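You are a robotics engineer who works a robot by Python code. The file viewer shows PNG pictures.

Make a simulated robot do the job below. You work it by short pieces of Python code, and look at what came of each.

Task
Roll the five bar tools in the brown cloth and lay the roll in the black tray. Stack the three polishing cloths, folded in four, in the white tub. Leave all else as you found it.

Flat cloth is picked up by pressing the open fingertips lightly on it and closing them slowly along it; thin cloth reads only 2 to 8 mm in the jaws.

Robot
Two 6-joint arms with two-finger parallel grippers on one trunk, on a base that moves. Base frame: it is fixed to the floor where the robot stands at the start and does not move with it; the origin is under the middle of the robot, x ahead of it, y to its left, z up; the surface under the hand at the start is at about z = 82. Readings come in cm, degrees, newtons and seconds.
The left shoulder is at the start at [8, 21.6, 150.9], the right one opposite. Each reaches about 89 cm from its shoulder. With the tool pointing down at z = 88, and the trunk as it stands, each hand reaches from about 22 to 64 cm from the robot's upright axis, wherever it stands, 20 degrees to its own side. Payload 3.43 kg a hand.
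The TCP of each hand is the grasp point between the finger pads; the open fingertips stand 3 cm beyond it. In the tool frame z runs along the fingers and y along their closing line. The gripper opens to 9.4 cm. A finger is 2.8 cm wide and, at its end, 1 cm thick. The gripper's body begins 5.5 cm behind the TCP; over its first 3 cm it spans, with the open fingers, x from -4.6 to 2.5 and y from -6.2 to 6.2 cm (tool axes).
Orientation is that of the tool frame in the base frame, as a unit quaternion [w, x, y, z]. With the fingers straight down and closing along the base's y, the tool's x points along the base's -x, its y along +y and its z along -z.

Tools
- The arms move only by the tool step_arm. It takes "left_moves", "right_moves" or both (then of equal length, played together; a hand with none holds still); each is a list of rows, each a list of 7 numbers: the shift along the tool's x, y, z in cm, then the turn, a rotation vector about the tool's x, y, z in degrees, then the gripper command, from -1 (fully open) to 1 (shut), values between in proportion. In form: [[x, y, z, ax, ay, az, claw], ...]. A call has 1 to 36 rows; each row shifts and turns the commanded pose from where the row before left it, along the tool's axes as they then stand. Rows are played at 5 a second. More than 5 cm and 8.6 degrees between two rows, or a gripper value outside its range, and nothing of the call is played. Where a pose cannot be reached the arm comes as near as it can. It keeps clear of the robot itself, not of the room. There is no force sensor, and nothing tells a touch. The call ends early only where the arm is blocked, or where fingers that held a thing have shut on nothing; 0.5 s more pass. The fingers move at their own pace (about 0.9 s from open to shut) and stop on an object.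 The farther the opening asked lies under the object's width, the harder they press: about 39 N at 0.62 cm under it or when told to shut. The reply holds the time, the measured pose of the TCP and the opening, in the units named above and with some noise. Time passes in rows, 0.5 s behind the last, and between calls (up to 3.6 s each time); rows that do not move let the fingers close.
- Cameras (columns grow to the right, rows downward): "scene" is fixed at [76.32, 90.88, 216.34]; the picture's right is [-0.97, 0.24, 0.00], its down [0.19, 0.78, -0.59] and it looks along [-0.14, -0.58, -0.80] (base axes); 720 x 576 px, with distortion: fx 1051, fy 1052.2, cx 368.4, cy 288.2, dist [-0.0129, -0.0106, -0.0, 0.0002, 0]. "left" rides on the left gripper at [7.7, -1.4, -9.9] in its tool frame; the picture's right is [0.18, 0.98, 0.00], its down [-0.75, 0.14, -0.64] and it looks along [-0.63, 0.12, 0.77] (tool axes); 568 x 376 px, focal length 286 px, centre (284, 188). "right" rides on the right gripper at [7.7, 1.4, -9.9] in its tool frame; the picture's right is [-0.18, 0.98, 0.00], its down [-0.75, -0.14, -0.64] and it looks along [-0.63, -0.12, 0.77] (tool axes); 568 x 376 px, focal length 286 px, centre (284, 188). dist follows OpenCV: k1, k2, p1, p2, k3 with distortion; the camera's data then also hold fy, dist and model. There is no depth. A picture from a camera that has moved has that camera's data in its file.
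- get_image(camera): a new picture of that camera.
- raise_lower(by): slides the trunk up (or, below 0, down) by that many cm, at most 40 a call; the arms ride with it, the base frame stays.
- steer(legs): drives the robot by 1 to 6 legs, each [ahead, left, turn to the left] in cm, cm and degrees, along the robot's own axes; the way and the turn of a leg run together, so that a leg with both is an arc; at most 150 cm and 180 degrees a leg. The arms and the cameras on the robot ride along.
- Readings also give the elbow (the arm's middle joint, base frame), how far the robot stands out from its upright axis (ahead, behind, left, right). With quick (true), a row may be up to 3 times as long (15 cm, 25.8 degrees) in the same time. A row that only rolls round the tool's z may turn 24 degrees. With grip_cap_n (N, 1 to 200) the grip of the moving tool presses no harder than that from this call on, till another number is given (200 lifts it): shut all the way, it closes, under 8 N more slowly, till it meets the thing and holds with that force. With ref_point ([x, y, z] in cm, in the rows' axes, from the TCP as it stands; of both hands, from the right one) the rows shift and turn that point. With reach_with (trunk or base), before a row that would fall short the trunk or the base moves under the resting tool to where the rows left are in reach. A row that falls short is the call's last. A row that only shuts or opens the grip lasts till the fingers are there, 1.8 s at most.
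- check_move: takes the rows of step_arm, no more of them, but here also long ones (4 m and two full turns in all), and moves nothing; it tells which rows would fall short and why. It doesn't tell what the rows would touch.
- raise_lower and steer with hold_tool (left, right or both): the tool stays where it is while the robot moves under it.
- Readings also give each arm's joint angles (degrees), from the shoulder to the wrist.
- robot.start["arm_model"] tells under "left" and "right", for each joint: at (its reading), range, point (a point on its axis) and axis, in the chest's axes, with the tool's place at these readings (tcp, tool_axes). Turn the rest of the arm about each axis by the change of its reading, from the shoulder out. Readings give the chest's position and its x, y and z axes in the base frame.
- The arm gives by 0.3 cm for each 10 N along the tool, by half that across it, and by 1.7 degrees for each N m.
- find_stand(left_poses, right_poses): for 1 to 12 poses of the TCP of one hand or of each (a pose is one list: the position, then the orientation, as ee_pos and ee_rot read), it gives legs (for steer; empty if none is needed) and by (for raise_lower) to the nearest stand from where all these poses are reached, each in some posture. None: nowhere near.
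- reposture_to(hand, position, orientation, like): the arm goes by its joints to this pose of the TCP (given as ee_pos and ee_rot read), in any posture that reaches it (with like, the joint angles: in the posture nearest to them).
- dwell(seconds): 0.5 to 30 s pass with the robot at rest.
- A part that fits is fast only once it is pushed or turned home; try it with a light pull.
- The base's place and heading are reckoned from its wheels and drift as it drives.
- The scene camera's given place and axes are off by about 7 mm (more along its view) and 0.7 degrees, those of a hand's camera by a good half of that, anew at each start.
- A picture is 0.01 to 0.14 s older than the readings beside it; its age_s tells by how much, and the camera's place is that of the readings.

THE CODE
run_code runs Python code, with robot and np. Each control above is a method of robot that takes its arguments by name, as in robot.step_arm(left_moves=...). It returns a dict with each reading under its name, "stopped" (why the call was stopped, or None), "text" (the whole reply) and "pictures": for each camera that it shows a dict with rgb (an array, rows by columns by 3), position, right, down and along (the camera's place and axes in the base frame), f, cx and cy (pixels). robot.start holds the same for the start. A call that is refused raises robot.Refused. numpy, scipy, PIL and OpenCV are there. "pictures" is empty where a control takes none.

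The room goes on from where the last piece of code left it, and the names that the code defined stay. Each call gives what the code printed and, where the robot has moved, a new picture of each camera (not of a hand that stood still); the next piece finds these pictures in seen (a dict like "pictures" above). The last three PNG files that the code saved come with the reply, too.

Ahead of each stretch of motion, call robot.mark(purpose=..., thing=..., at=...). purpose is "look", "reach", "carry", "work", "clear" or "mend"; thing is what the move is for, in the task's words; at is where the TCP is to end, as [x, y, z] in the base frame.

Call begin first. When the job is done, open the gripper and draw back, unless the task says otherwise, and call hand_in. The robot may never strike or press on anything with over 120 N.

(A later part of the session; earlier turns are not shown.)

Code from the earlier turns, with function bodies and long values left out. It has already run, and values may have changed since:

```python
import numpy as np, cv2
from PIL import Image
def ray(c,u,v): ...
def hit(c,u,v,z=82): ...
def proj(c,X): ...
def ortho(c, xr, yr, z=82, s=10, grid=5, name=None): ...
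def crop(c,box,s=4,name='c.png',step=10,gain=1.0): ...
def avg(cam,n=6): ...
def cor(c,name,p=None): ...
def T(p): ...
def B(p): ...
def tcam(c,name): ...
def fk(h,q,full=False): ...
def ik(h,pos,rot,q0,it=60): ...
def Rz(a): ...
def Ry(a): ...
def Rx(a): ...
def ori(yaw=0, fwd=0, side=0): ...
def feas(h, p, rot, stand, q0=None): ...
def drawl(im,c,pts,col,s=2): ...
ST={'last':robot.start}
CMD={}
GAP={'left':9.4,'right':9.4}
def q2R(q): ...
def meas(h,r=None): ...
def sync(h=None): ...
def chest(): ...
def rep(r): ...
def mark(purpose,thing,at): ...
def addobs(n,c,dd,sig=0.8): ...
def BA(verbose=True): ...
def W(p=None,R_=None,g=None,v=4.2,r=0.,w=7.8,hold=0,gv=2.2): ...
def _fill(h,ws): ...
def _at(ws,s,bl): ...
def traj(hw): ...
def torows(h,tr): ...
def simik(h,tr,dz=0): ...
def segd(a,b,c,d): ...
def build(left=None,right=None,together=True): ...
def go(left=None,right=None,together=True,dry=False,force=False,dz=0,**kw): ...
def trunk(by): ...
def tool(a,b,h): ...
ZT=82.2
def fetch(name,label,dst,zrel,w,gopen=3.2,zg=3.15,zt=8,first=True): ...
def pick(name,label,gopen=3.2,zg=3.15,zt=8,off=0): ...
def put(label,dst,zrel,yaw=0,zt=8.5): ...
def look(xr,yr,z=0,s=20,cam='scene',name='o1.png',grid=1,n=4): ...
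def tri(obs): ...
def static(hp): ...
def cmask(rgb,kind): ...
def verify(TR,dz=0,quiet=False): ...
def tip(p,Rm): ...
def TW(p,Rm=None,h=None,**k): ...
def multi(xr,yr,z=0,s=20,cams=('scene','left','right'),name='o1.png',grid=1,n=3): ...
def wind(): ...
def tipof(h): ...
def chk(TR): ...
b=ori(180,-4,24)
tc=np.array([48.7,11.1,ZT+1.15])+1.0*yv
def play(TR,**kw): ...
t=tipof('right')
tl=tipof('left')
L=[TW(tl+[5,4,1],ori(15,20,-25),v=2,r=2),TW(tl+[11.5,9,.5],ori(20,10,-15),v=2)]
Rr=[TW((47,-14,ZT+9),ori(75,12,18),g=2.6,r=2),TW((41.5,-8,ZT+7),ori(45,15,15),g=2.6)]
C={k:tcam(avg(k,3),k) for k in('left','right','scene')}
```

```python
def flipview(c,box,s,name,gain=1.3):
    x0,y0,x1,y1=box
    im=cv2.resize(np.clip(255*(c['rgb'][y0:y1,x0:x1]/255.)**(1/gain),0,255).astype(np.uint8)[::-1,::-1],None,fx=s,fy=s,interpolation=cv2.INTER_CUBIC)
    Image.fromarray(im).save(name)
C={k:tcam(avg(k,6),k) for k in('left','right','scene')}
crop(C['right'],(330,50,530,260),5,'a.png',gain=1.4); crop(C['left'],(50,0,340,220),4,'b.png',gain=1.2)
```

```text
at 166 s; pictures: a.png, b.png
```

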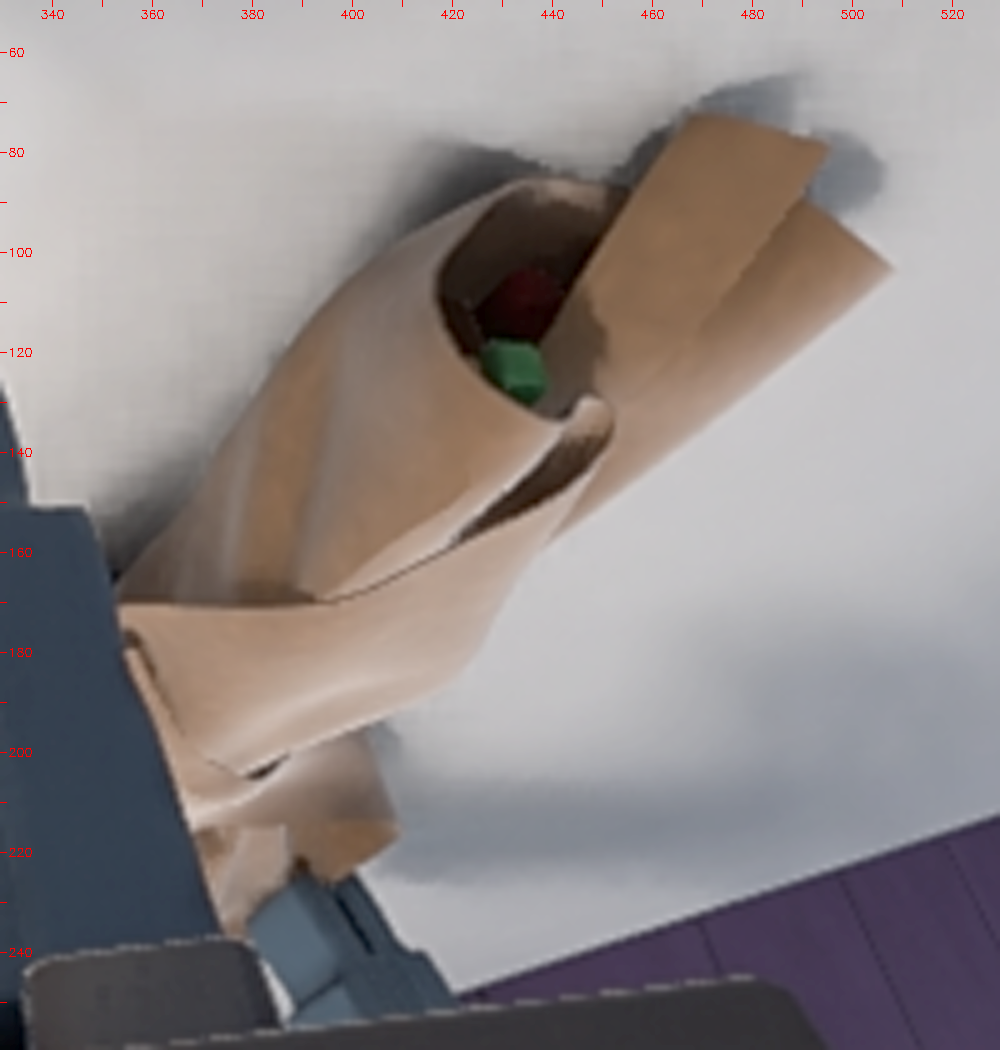

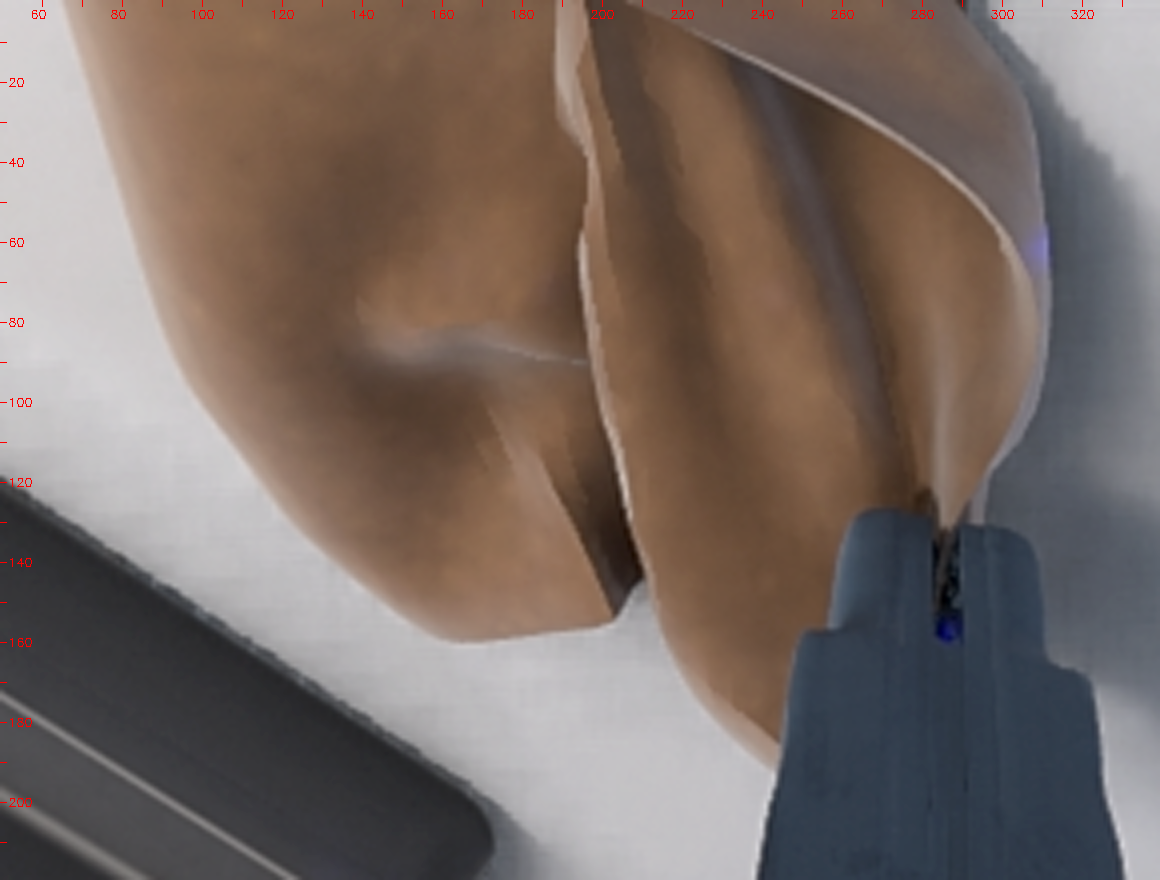

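```python
mark('mend','roll of bar tools',(52,27,ZT+13))
tl=tipof('left')
r=go(left=[W(g=2.4,gv=1.3,hold=1),TW(tl+[0,1,5],CMD['left'][1],v=2.5,r=2),TW((53,29,ZT+9.5),ori(-35,5,-25),g=3,v=3.5)])
C={k:tcam(avg(k,5),k) for k in('left','right','scene')}
crop(C['scene'],(290,220,500,360),6,'c.png',gain=1.25)
```

```text
t=169.7 stopped=None chest=143.8
 left [52.75 30.42 94.39] z[ 0.09 -0.42 -0.9 ] gap 2.99 err [ 0.01  0.16 -0.02] 0.2deg q[40, 25, 0, 73, 24, -108, -68]
 right [40.65 -8.78 91.93] z[ 0.26  0.26 -0.93] gap 2.70 err [-0.07 -0.03 -0.07] 0.5deg q[-44, -5, 0, 108, 0, -82, 0]
at 170 s; pictures: scene, left, c.png
```

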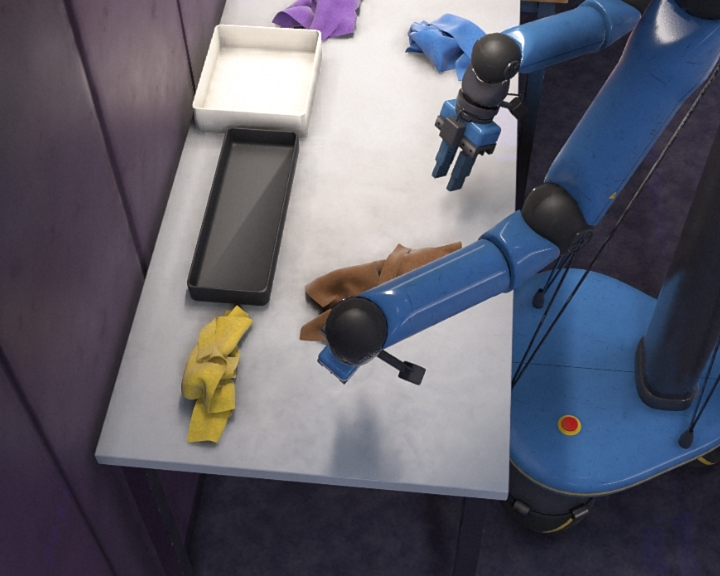

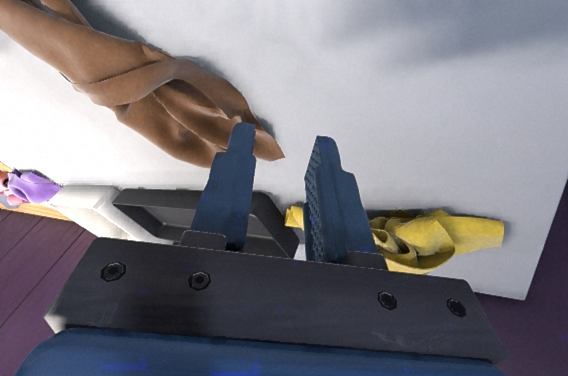

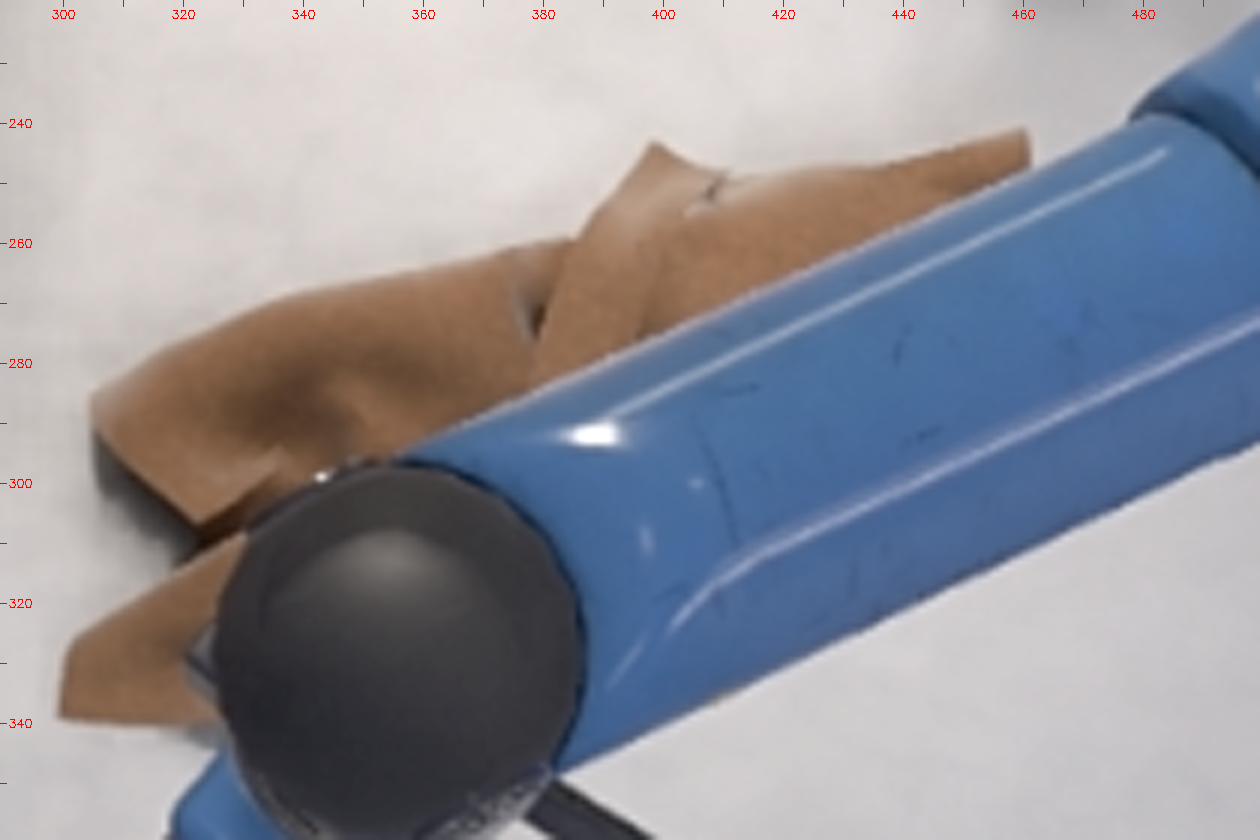

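```python
crop(C['left'],(0,0,300,180),4,'a.png',gain=1.25); crop(C['left'],(0,160,90,225),12,'b.png')
ims=[ortho(C[k],(30,68),(-6,26),z=ZT+2,s=17,grid=2) for k in('scene','left','right')]
Image.fromarray(np.concatenate(ims,1)).save('o1.png')
```

```text
at 170 s; pictures: a.png, b.png, o1.png
```

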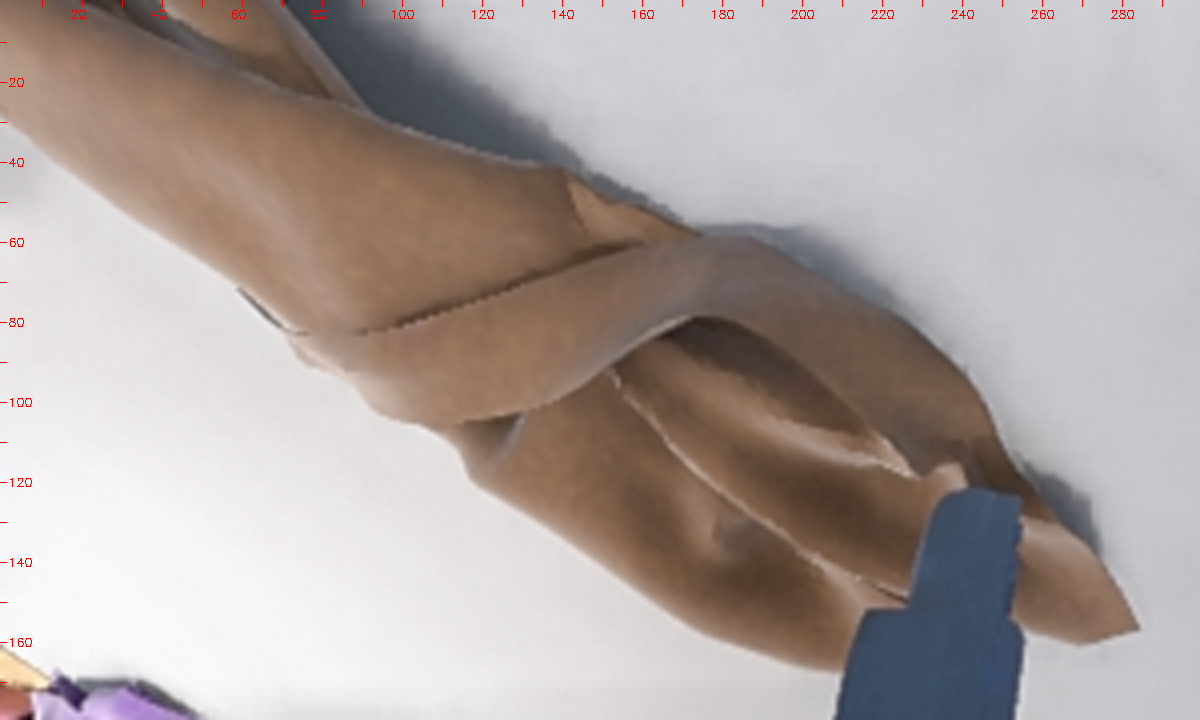

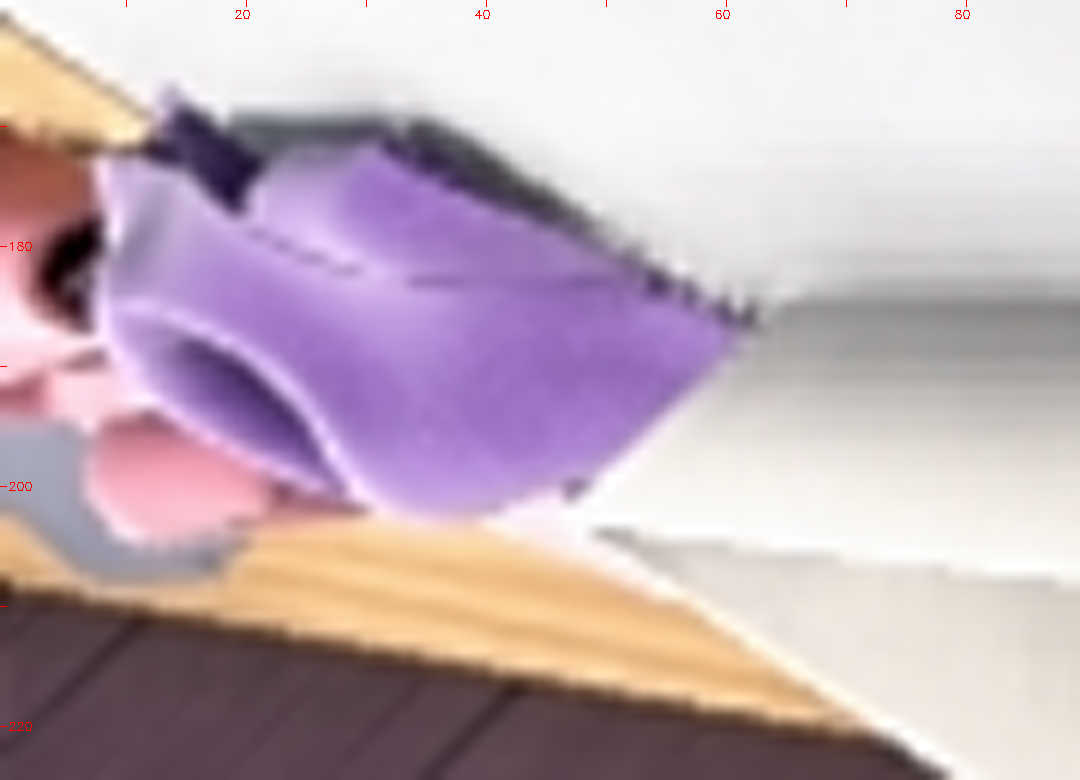

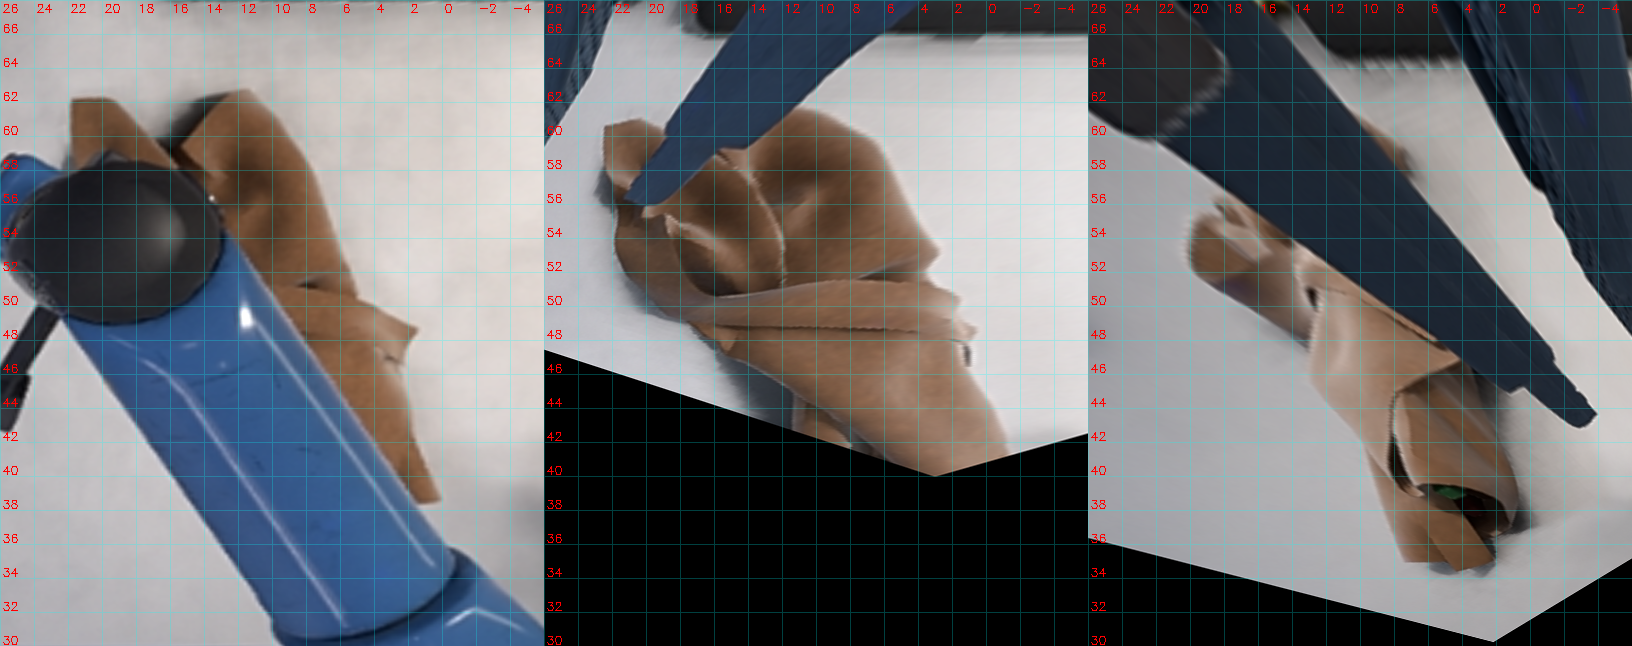

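```python
mark('mend','brown cloth',(48.5,0,ZT+11))
r=go(right=[TW((48.5,-1,ZT+8.5),ori(95,0,22),g=3.5,v=3.5)])
C={k:tcam(avg(k,5),k) for k in('left','right','scene')}
crop(C['right'],(60,0,560,260),3,'a.png',gain=1.3)
```

```text
t=171.8 stopped=None chest=143.8
 left [52.74 30.38 94.4 ] z[ 0.09 -0.42 -0.9 ] gap 2.99 err [-0.    0.12 -0.01] 0.1deg q[40, 25, 0, 73, 24, -108, -68]
 right [48.42 -2.18 93.45] z[ 0.    0.38 -0.92] gap 3.61 err [-0.08 -0.06 -0.03] 0.4deg q[-36, 15, 0, 86, 18, -88, -58]
at 172 s; pictures: scene, right, a.png
```

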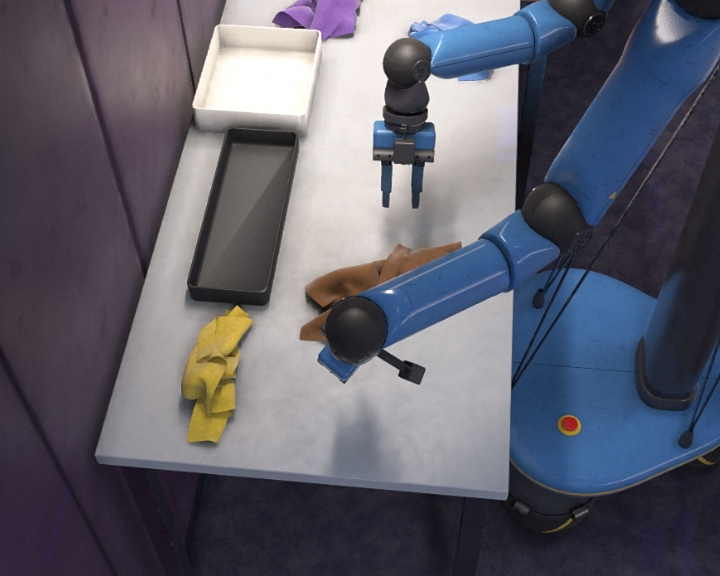

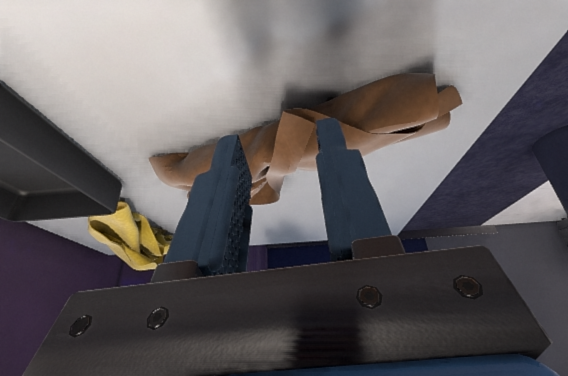

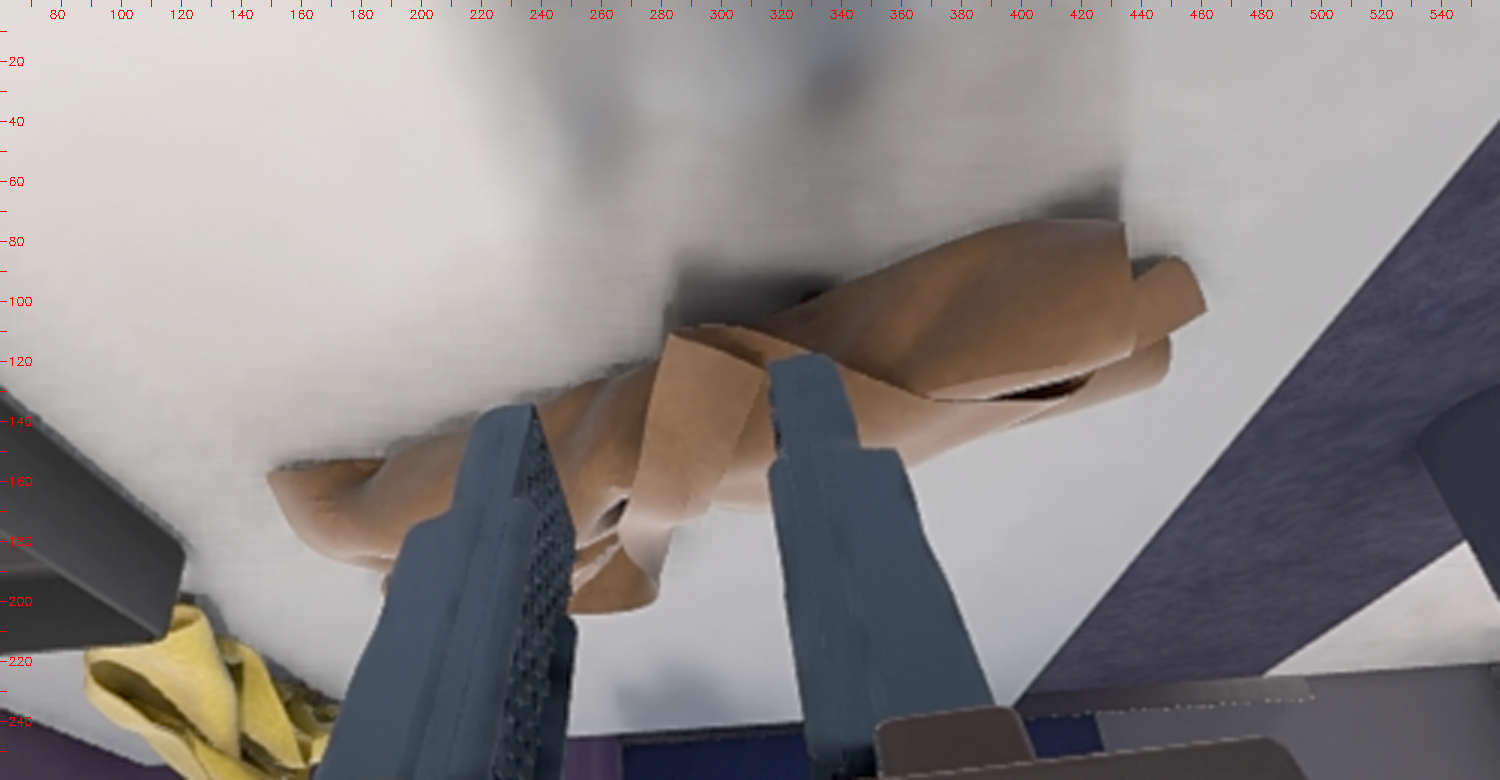

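```python
MOUNT={}
for h in('left','right'):
    p,Rm=meas(h); c_=C[h]
    MOUNT[h]={k:(Rm.T@(c_[k]-p) if k=='position' else Rm.T@c_[k]) for k in('position','right','down','along')}; print(MOUNT[h])
def camat(h,p,Rm):
    d={k:(Rm@v+(np.array(p) if k=='position' else 0)) for k,v in MOUNT[h].items()}; d.update(f=286.1,cx=284.,cy=188.); return d
Rp=camat('right',(40.65,-8.78,91.93),ori(45,15,15)); Rn=C['right']
print('tail corner',tri([(Rn,(282,110.5)),(C['scene'],(398.5,243.3))]))
print('hem corner',tri([(Rn,(461.5,102.5)),(Rp,(495,78))]))
print('hem fold',tri([(Rn,(452,85)),(Rp,(467,72))]))
print('inner back',tri([(Rn,(448,120)),(Rp,(508,103))]))
print('outer lip',tri([(Rn,(433,74)),(Rp,(432,86))]),tri([(Rn,(436,118)),(Rp,(443,134))]))
print('hem of tail',tri([(Rn,(314,122)),(C['scene'],(409,250))]))
```

```text
{'position': array([ 8.05, -1.39, -9.95]), 'right': array([0.18, 0.98, 0.  ]), 'down': array([-0.75,  0.14, -0.64]), 'along': array([-0.63,  0.12,  0.77])}
{'position': array([ 7.4 ,  1.51, -9.55]), 'right': array([-0.18,  0.98, -0.  ]), 'down': array([-0.75, -0.14, -0.64]), 'along': array([-0.63, -0.12,  0.77])}
tail corner (array([48.55,  2.41, 85.33]), [[-0.2, 0.0], [0.1, 0.0]])
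hem corner (array([34.68,  5.09, 83.61]), [[-0.1, -0.9], [0.8, 0.7]])
hem fold (array([35.6 ,  3.97, 82.74]), [[-0.1, -1.5], [1.2, 1.1]])
inner back (array([35.12,  6.83, 84.28]), [[0.7, 3.5], [-3.4, -2.9]])
outer lip (array([37.51,  2.67, 82.88]), [[-0.1, -0.6], [0.5, 0.4]]) (array([38.22,  2.98, 86.61]), [[-0.2, -1.1], [0.8, 0.8]])
hem of tail (array([46.53,  3.76, 85.47]), [[-3.0, 0.4], [1.4, 0.0]])
at 172 s; pictures: none, as the robot has not moved
```

```python
b=ori(0,0,55); a=ori(10,0,-10)
tR=np.array([47.6,4.3,ZT+2.85]); tL=np.array([35.2,4.7,ZT+.65])
Rr=[TW((48,-3,ZT+6.5),ori(45,0,40),g=3,r=1.5),TW(tR-[0,4,-.6],b,r=1),TW(tR,b,v=1.2),W(g=0,gv=1.1,hold=1)]
L=[TW((42,17,ZT+9),ori(-10,2,-18),g=3.6,r=3),TW(tL+[0,1,5.5],a,r=1.5),TW(tL,a,v=1.4),W(g=0,gv=1.1,hold=1)]
mark('mend','brown cloth',tip(tR,b))
go(L,Rr,dry=True); r=go(L,Rr)
```

```text
left rows 24 ik miss 0.01cm 0.0deg @17 max dq 7 j6 min -114 j4 min 77 elbow zmin 107 body low 7.8 qend [5, -20, 0, 112, 10, -93, 6]
right rows 24 ik miss 0.02cm 0.0deg @16 max dq 5 j6 min -87 j4 min 64 elbow zmin 108 body low 2.6 qend [-31, 13, 0, 64, 57, -57, 7]
arm-arm clearance 4.5 @17
t=178.6 stopped=None chest=143.8
 left [35.19  5.38 85.81] z[-0.   -0.18 -0.98] gap 0.18 err [-0.01  0.16  0.01] 0.3deg q[6, -20, 0, 112, 10, -93, 5]
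 right [47.51  1.9  86.77] z[-0.    0.82 -0.57] gap 0.21 err [-0.09  0.05 -0.  ] 0.2deg q[-31, 12, 0, 65, 57, -57, 7]
at 179 s; pictures: scene, right, left
```

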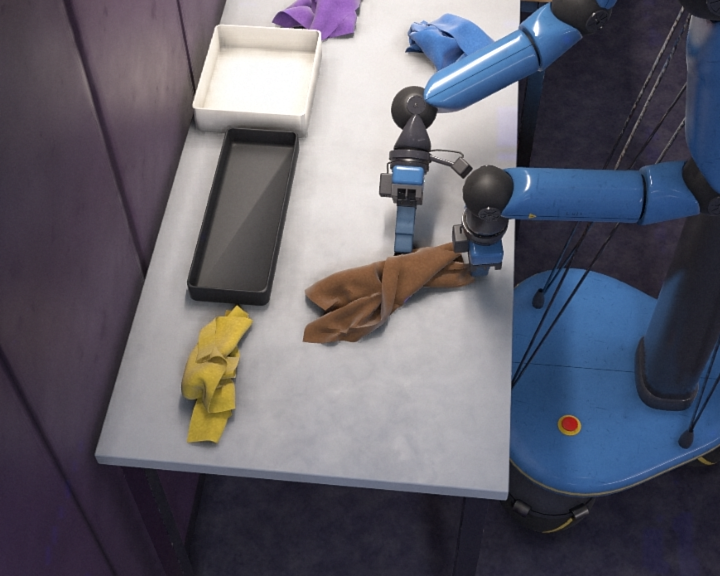

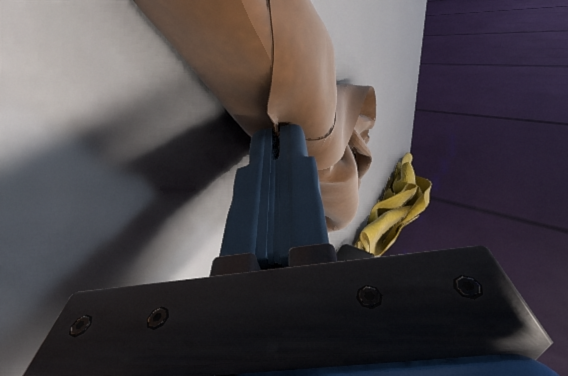

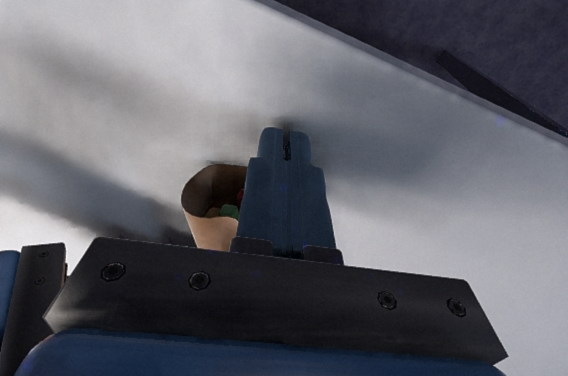

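```python
Rr=[TW((49.5,0,ZT+5.5),ori(0,0,50),v=2,r=2),TW((52,-3,ZT+5),ori(0,5,48),v=1.5,r=1),TW((52.5,-3.5,ZT+3.5),ori(0,5,48),v=1.5)]
L=[TW((35,5.5,ZT+3),ori(10,0,-10),v=1.5,r=1.5),TW((35.3,10,ZT+6),ori(5,0,-14),v=1.8,r=2),TW((37,15.5,ZT+3.2),ori(0,0,-22),v=1.8)]
mark('mend','brown cloth',L[-1]['p'])
go(L,Rr,dry=True); r=go(L,Rr)
C={k:tcam(avg(k,4),k) for k in('left','right','scene')}
```

```text
left rows 11 ik miss 0.01cm 0.0deg @2 max dq 5 j6 min -108 j4 min 104 elbow zmin 107 body low 8.3 qend [35, -8, 0, 104, 19, -108, -31]
right rows 11 ik miss 0.01cm 0.0deg @5 max dq 4 j6 min -67 j4 min 67 elbow zmin 109 body low 3.3 qend [-22, 11, 0, 72, 47, -64, 10]
arm-arm clearance 5.4 @0
t=182.2 stopped=None chest=143.8
 left [36.99 16.73 88.16] z[-0.   -0.38 -0.93] gap 0.18 err [-0.01  0.11 -0.02] 0.2deg q[35, -8, 0, 104, 19, -108, -31]
 right [52.2  -5.71 87.67] z[ 0.09  0.74 -0.67] gap 0.21 err [-0.04  0.01 -0.03] 0.1deg q[-22, 11, 0, 72, 47, -64, 10]
at 182 s; pictures: scene, right, left
```

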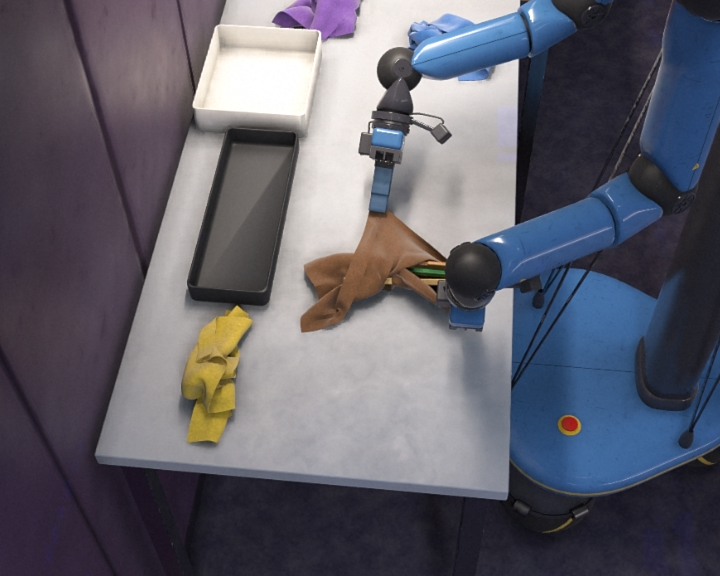

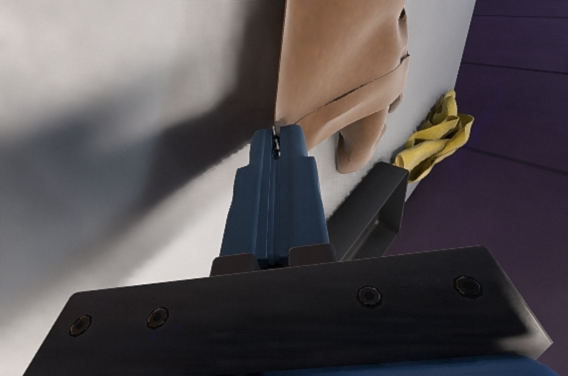

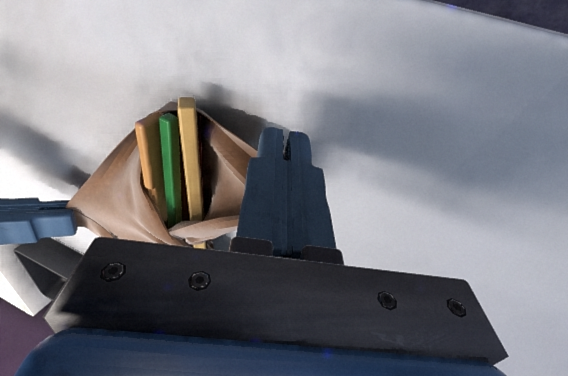

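```python
crop(C['left'],(100,70,300,270),5,'a.png',gain=1.4); crop(C['scene'],(360,230,480,320),8,'b.png',gain=1.3)
```

```text
at 182 s; pictures: a.png, b.png
```

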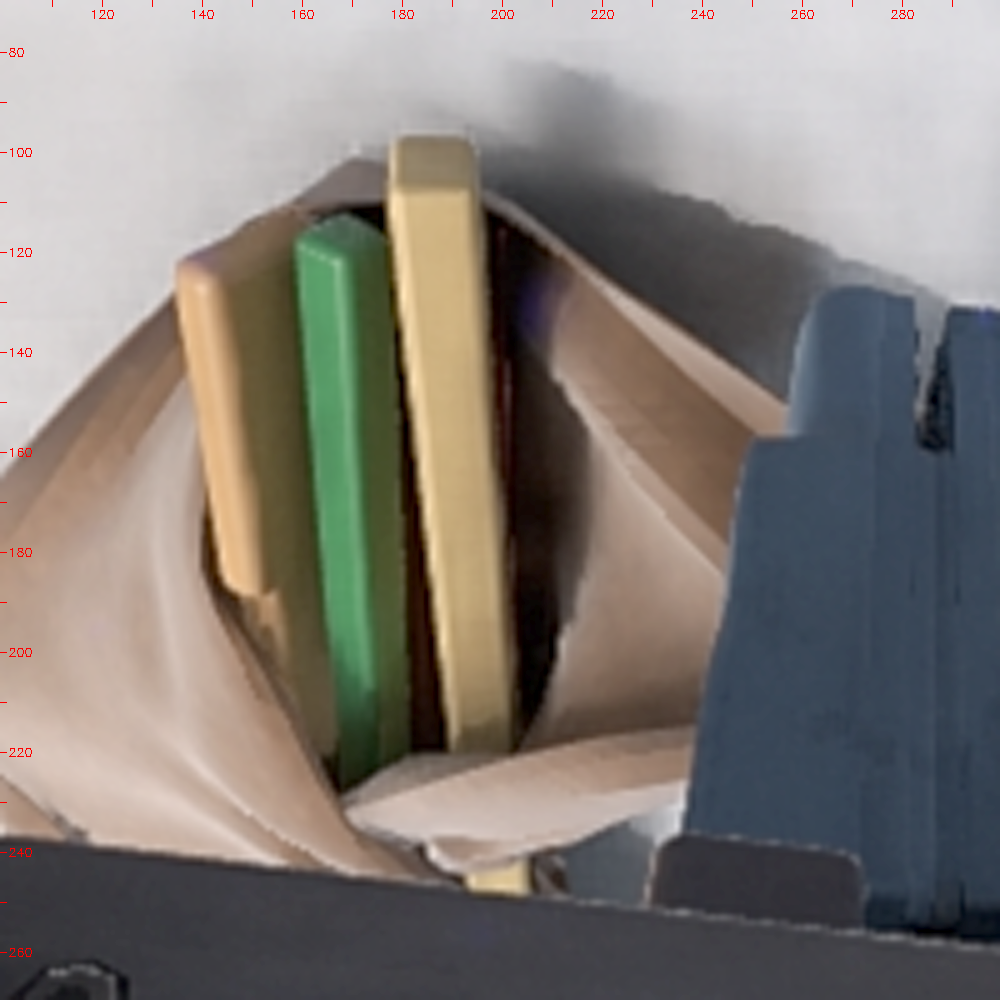

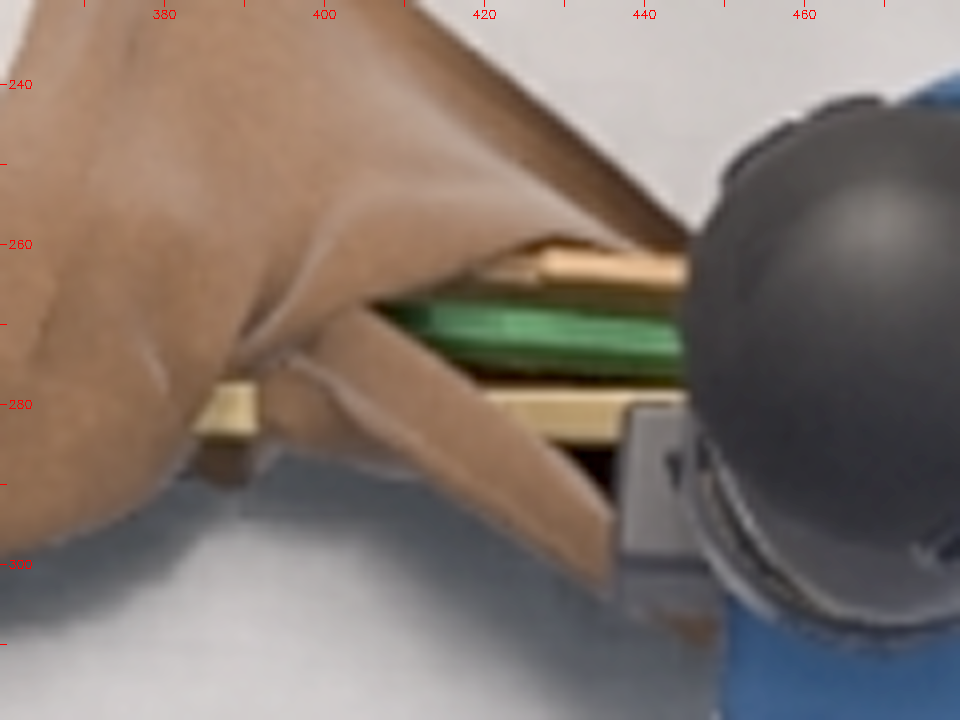

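```python
HIST=[C]
mark('mend','bar tool (forked pick)',(36,10,ZT+10))
a=ori(0,0,-15)
r=go(left=[TW((37.5,15.8,ZT+1.2),a,v=1.5),W(g=2.2,gv=1.2,hold=1),TW((37.5,17,ZT+5.5),a,v=2.5,r=2),TW((36.5,9.5,ZT+7),ori(0,0,0),g=3.4,v=3)])
C={k:tcam(avg(k,4),k) for k in('left','right','scene')}; HIST.append(C)
crop(C['left'],(160,60,400,260),5,'a.png',gain=1.3)
```

```text
t=185.7 stopped=None chest=143.8
 left [36.53  9.63 92.2 ] z[ 0.  0. -1.] gap 3.48 err [0.03 0.13 0.  ] 0.2deg q[7, -17, 0, 122, 0, -105, -6]
 right [52.19 -5.73 87.67] z[ 0.09  0.74 -0.67] gap 0.21 err [-0.04 -0.01 -0.03] 0.1deg q[-22, 11, 0, 72, 47, -64, 10]
at 186 s; pictures: scene, left, a.png
```

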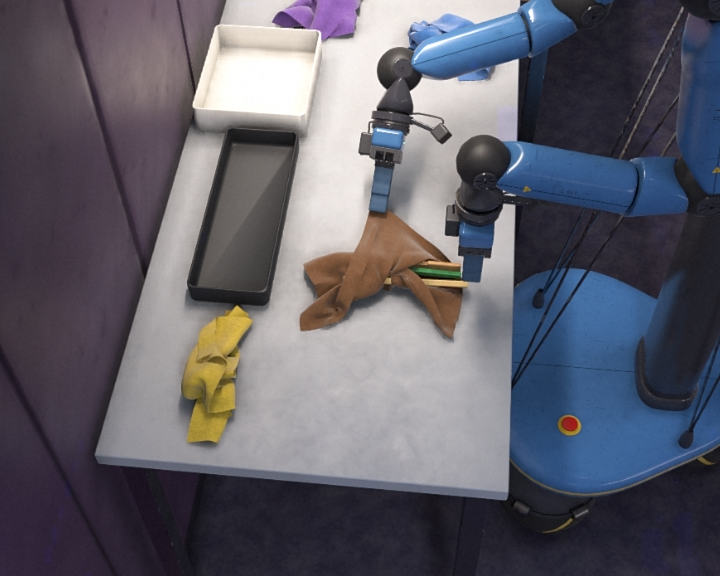

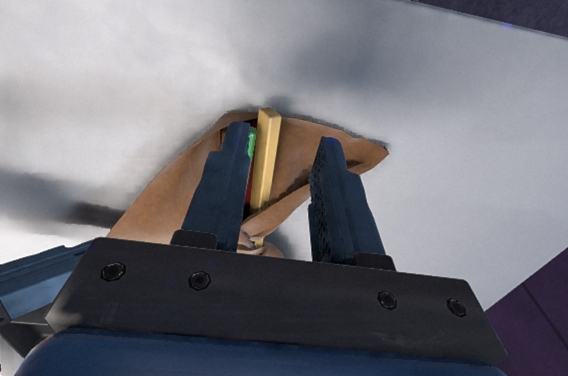

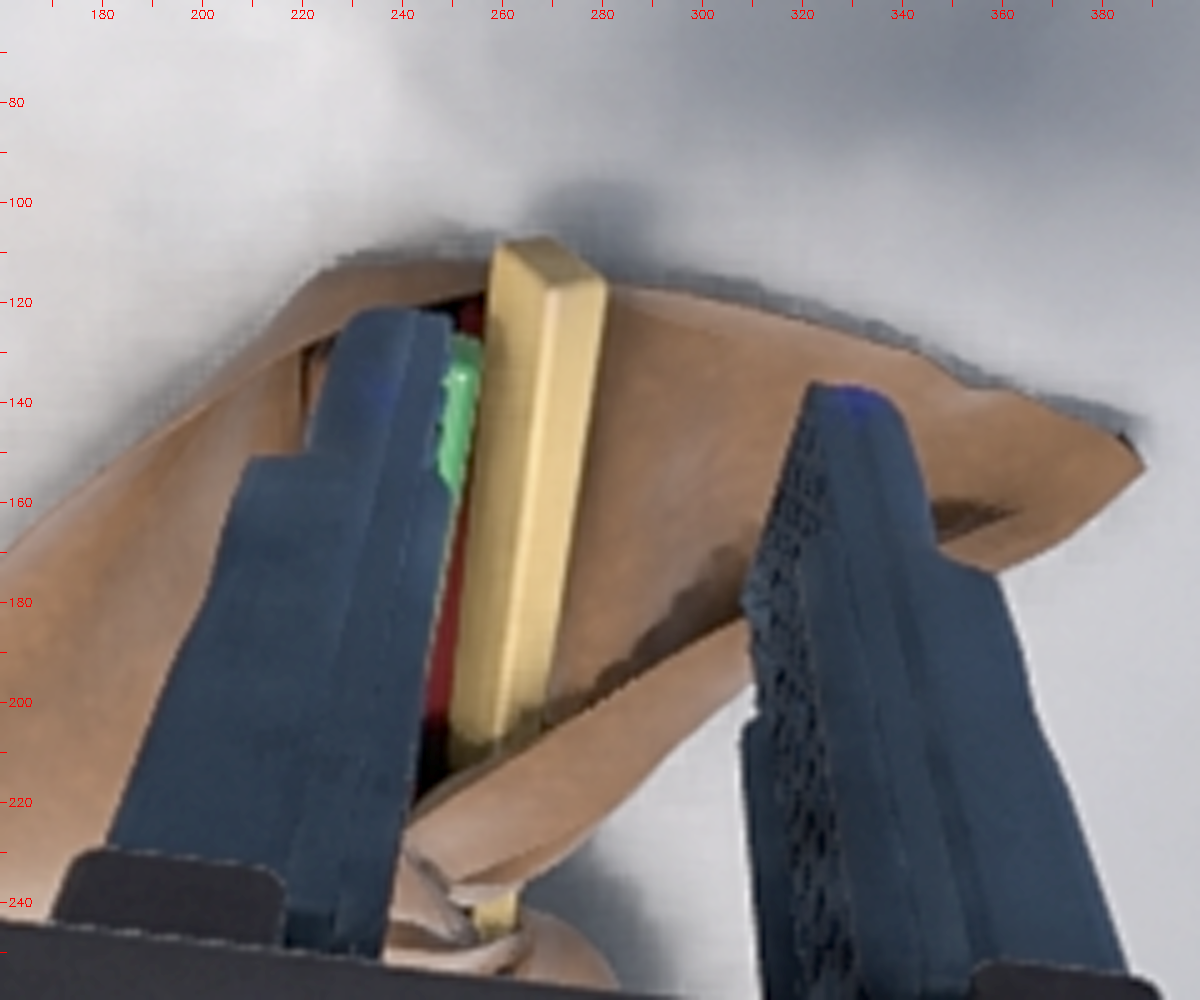

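```python
crop(C['scene'],(405,250,485,300),14,'b.png',gain=1.2)
Lc=C['left']; Sc=C['scene']; Lp=HIST[0]['left']
print('top edge end',tri([(Lc,(270,117)),(Sc,(467,281.5))]))
print('outer edge end',tri([(Lc,(281,116.5)),(Sc,(467,286.5))]))
print('bare',tri([(Lc,(259,239)),(Sc,(391,280))]))
print('green end',tri([(Lc,(251,133)),(Sc,(460.5,272))]))
```

```text
top edge end (array([37.09,  8.79, 84.63]), [[-0.7, 0.9], [0.4, 0.3]])
outer edge end (array([37.05,  9.54, 84.33]), [[-0.6, 0.7], [0.3, 0.2]])
bare (array([49.15,  9.68, 84.89]), [[0.1, -0.0], [-0.0, -0.0]])
green end (array([38.16,  7.65, 85.39]), [[-1.6, 1.9], [0.7, 0.8]])
at 186 s; pictures: b.png
```

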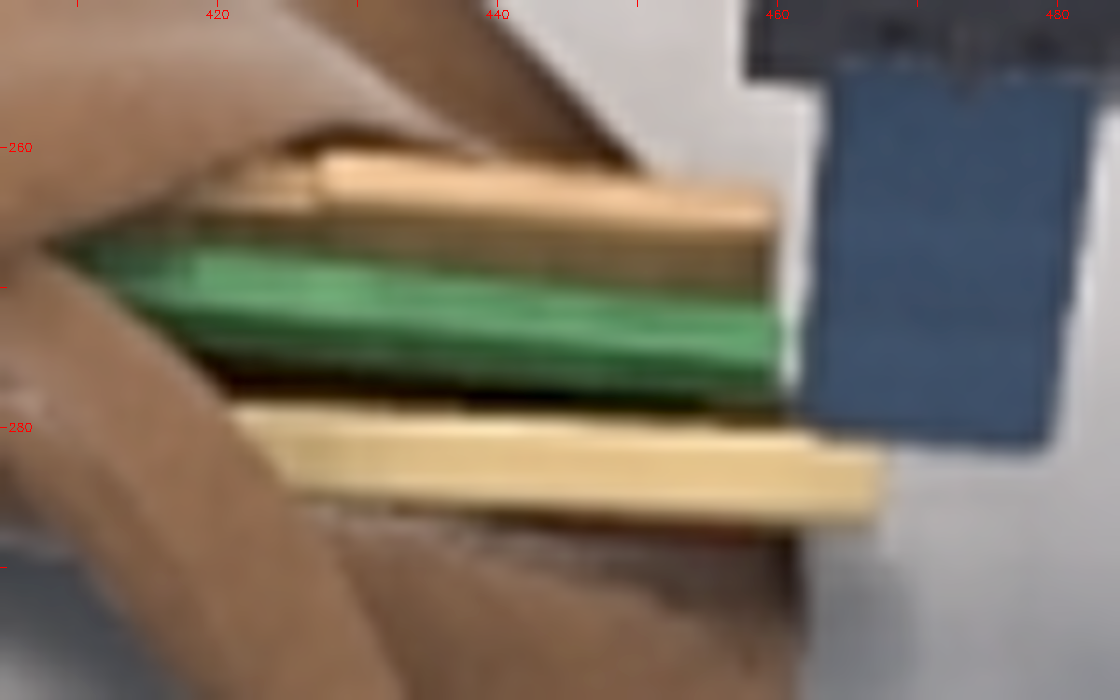

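```python
a=ori(3,0,-25); tg=np.array([36.55,8.62,ZT+1.15])
mark('mend','bar tool (forked pick)',tip(tg,a))
r=go(left=[TW(tg-4*a[:,2],a,g=2.2,r=1,v=2.5),TW(tg,a,v=1.2),W(g=0,gv=1.2,hold=2)])
```

```text
t=189.6 stopped=None chest=143.8
 left [36.57 10.07 86.07] z[-0.   -0.43 -0.9 ] gap 0.88 err [0.02 0.18 0.  ] 0.3deg q[26, -13, 0, 104, 23, -102, -20]
 right [52.19 -5.74 87.67] z[ 0.09  0.74 -0.67] gap 0.21 err [-0.05 -0.01 -0.03] 0.1deg q[-22, 11, 0, 72, 47, -64, 10]
at 190 s; pictures: scene, left
```

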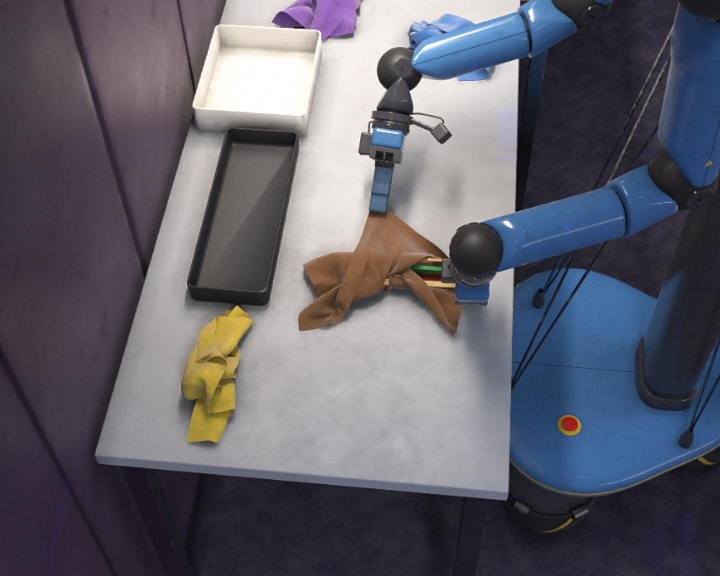

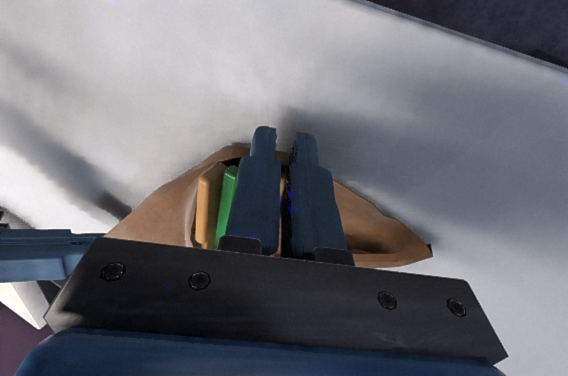

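```python
X=np.array([49.2,9.6,0]); t0=tipof('left'); R0=CMD['left'][1]
def swing(ang,pull,dz=0):
    M=Rz(ang); ax=M@np.array([-1,-.05,0.])
    return TW(X+M@(t0-X)+ax*pull+[0,0,dz],M@R0,v=1.3,r=1.2)
L=[swing(-14,.3,.5),swing(-28,1.2,.9),swing(-30,5,1.2)]
Rr=[TW((57,-1.8,ZT+4.2),ori(0,14,44),r=1.2,v=2),TW((60.5,1.5,ZT+4.2),ori(0,22,38),r=1.2,v=2),TW((62,.5,ZT+4),ori(0,22,38),v=2)]
L[-1]['r']=0
mark('mend','bar tool (forked pick)',L[-1]['p'])
go(L,Rr,dry=True); r=go(L,Rr)
```

```text
left rows 9 ik miss 0.34cm 1.2deg @8 max dq 6 j6 min -115 j4 min 97 elbow zmin 107 body low 6.2 qend [36, -6, 0, 99, 11, -115, -60]
right rows 9 ik miss 0.01cm 0.0deg @7 max dq 5 j6 min -62 j4 min 61 elbow zmin 109 body low 4.6 qend [-30, 21, 0, 61, 26, -46, 25]
arm-arm clearance 17.0 @4
left rows 9 ik miss 0.34cm 1.2deg @8 max dq 6 j6 min -115 j4 min 97 elbow zmin 107 body low 6.2 qend [36, -6, 0, 99, 11, -115, -60]
Traceback (most recent call last):
  File "code77", line 10, in <module>
    go(L,Rr,dry=True); r=go(L,Rr)
                         ~~^^^^^^
  File "code12", line 112, in go
    if not ok and not force: raise Exception('plan not ok')
                             ^^^^^^^^^^^^^^^^^^^^^^^^^^^^^^
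Exception: plan not ok
at 190 s; pictures: none, as the robot has not moved
```

```python
def swing(ang,pull,dz=0,lean=0):
    M=Rz(ang); ax=M@np.array([-1,-.05,0.])
    return TW(X+M@(t0-X)+ax*pull+[0,0,dz],M@Ry(-lean)@R0,v=1.3,r=1.2)
L=[swing(-11,.3,.2,2),swing(-22,1.2,.3,4),swing(-24,5,.4,6)]
Rr=[TW((57,-1.8,ZT+4.2),ori(0,14,44),r=1.2,v=2),TW((61,2.3,ZT+4.2),ori(0,22,38),r=1.2,v=2),TW((62.7,1.8,ZT+4),ori(0,22,38),v=2)]
L[-1]['r']=0
mark('mend','bar tool (forked pick)',L[-1]['p'])
go(L,Rr,dry=True); r=go(L,Rr)
```

```text
left rows 9 ik miss 0.01cm 0.0deg @8 max dq 6 j6 min -112 j4 min 100 elbow zmin 107 body low 6.2 qend [40, -10, 0, 102, 17, -112, -58]
right rows 9 ik miss 0.01cm 0.0deg @7 max dq 5 j6 min -62 j4 min 57 elbow zmin 109 body low 4.7 qend [-31, 24, 0, 57, 26, -44, 25]
arm-arm clearance 16.5 @4
t=192.6 stopped=None chest=143.8
 left [32.86 17.08 86.47] z[-0.08 -0.43 -0.9 ] gap 0.88 err [0.03 0.15 0.02] 0.3deg q[40, -10, 0, 102, 17, -112, -59]
 right [61.51  0.16 88.44] z[ 0.37  0.58 -0.73] gap 0.21 err [-0.07  0.07  0.05] 0.4deg q[-31, 24, 0, 57, 26, -44, 25]
at 193 s; pictures: scene, right, left
```

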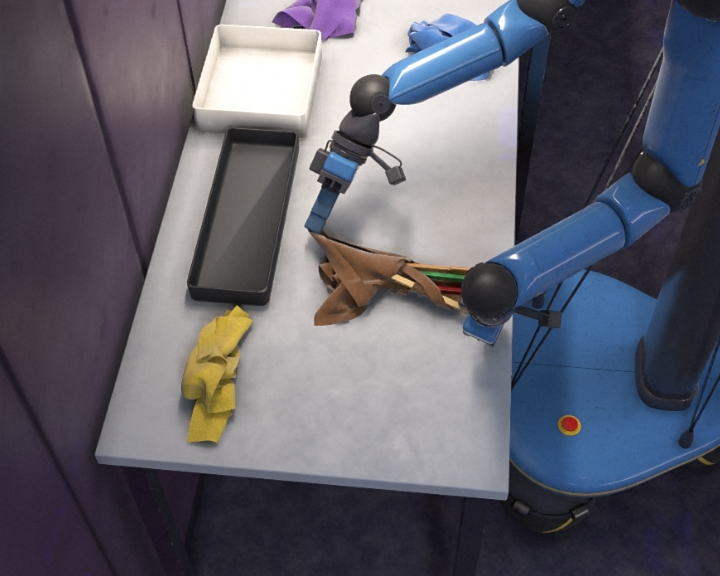

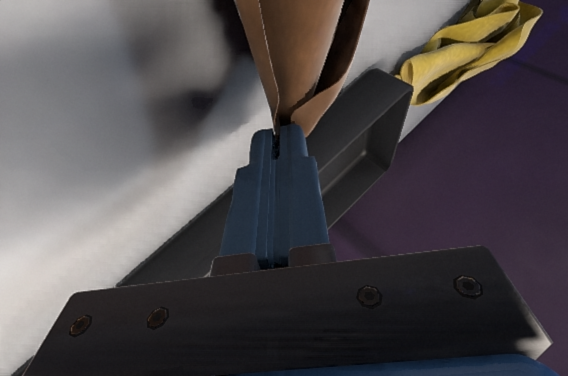

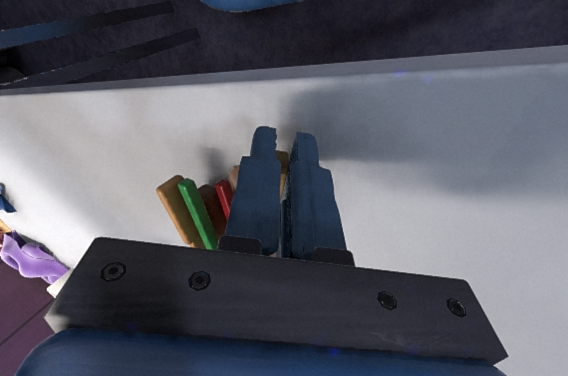

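```python
C={k:tcam(avg(k,4),k) for k in('left','right','scene')}; HIST.append(C)
crop(C['scene'],(300,220,500,350),7,'a.png',gain=1.2); crop(C['left'],(130,110,350,260),5,'b.png',gain=1.4)
```

```text
at 194 s; pictures: a.png, b.png
```

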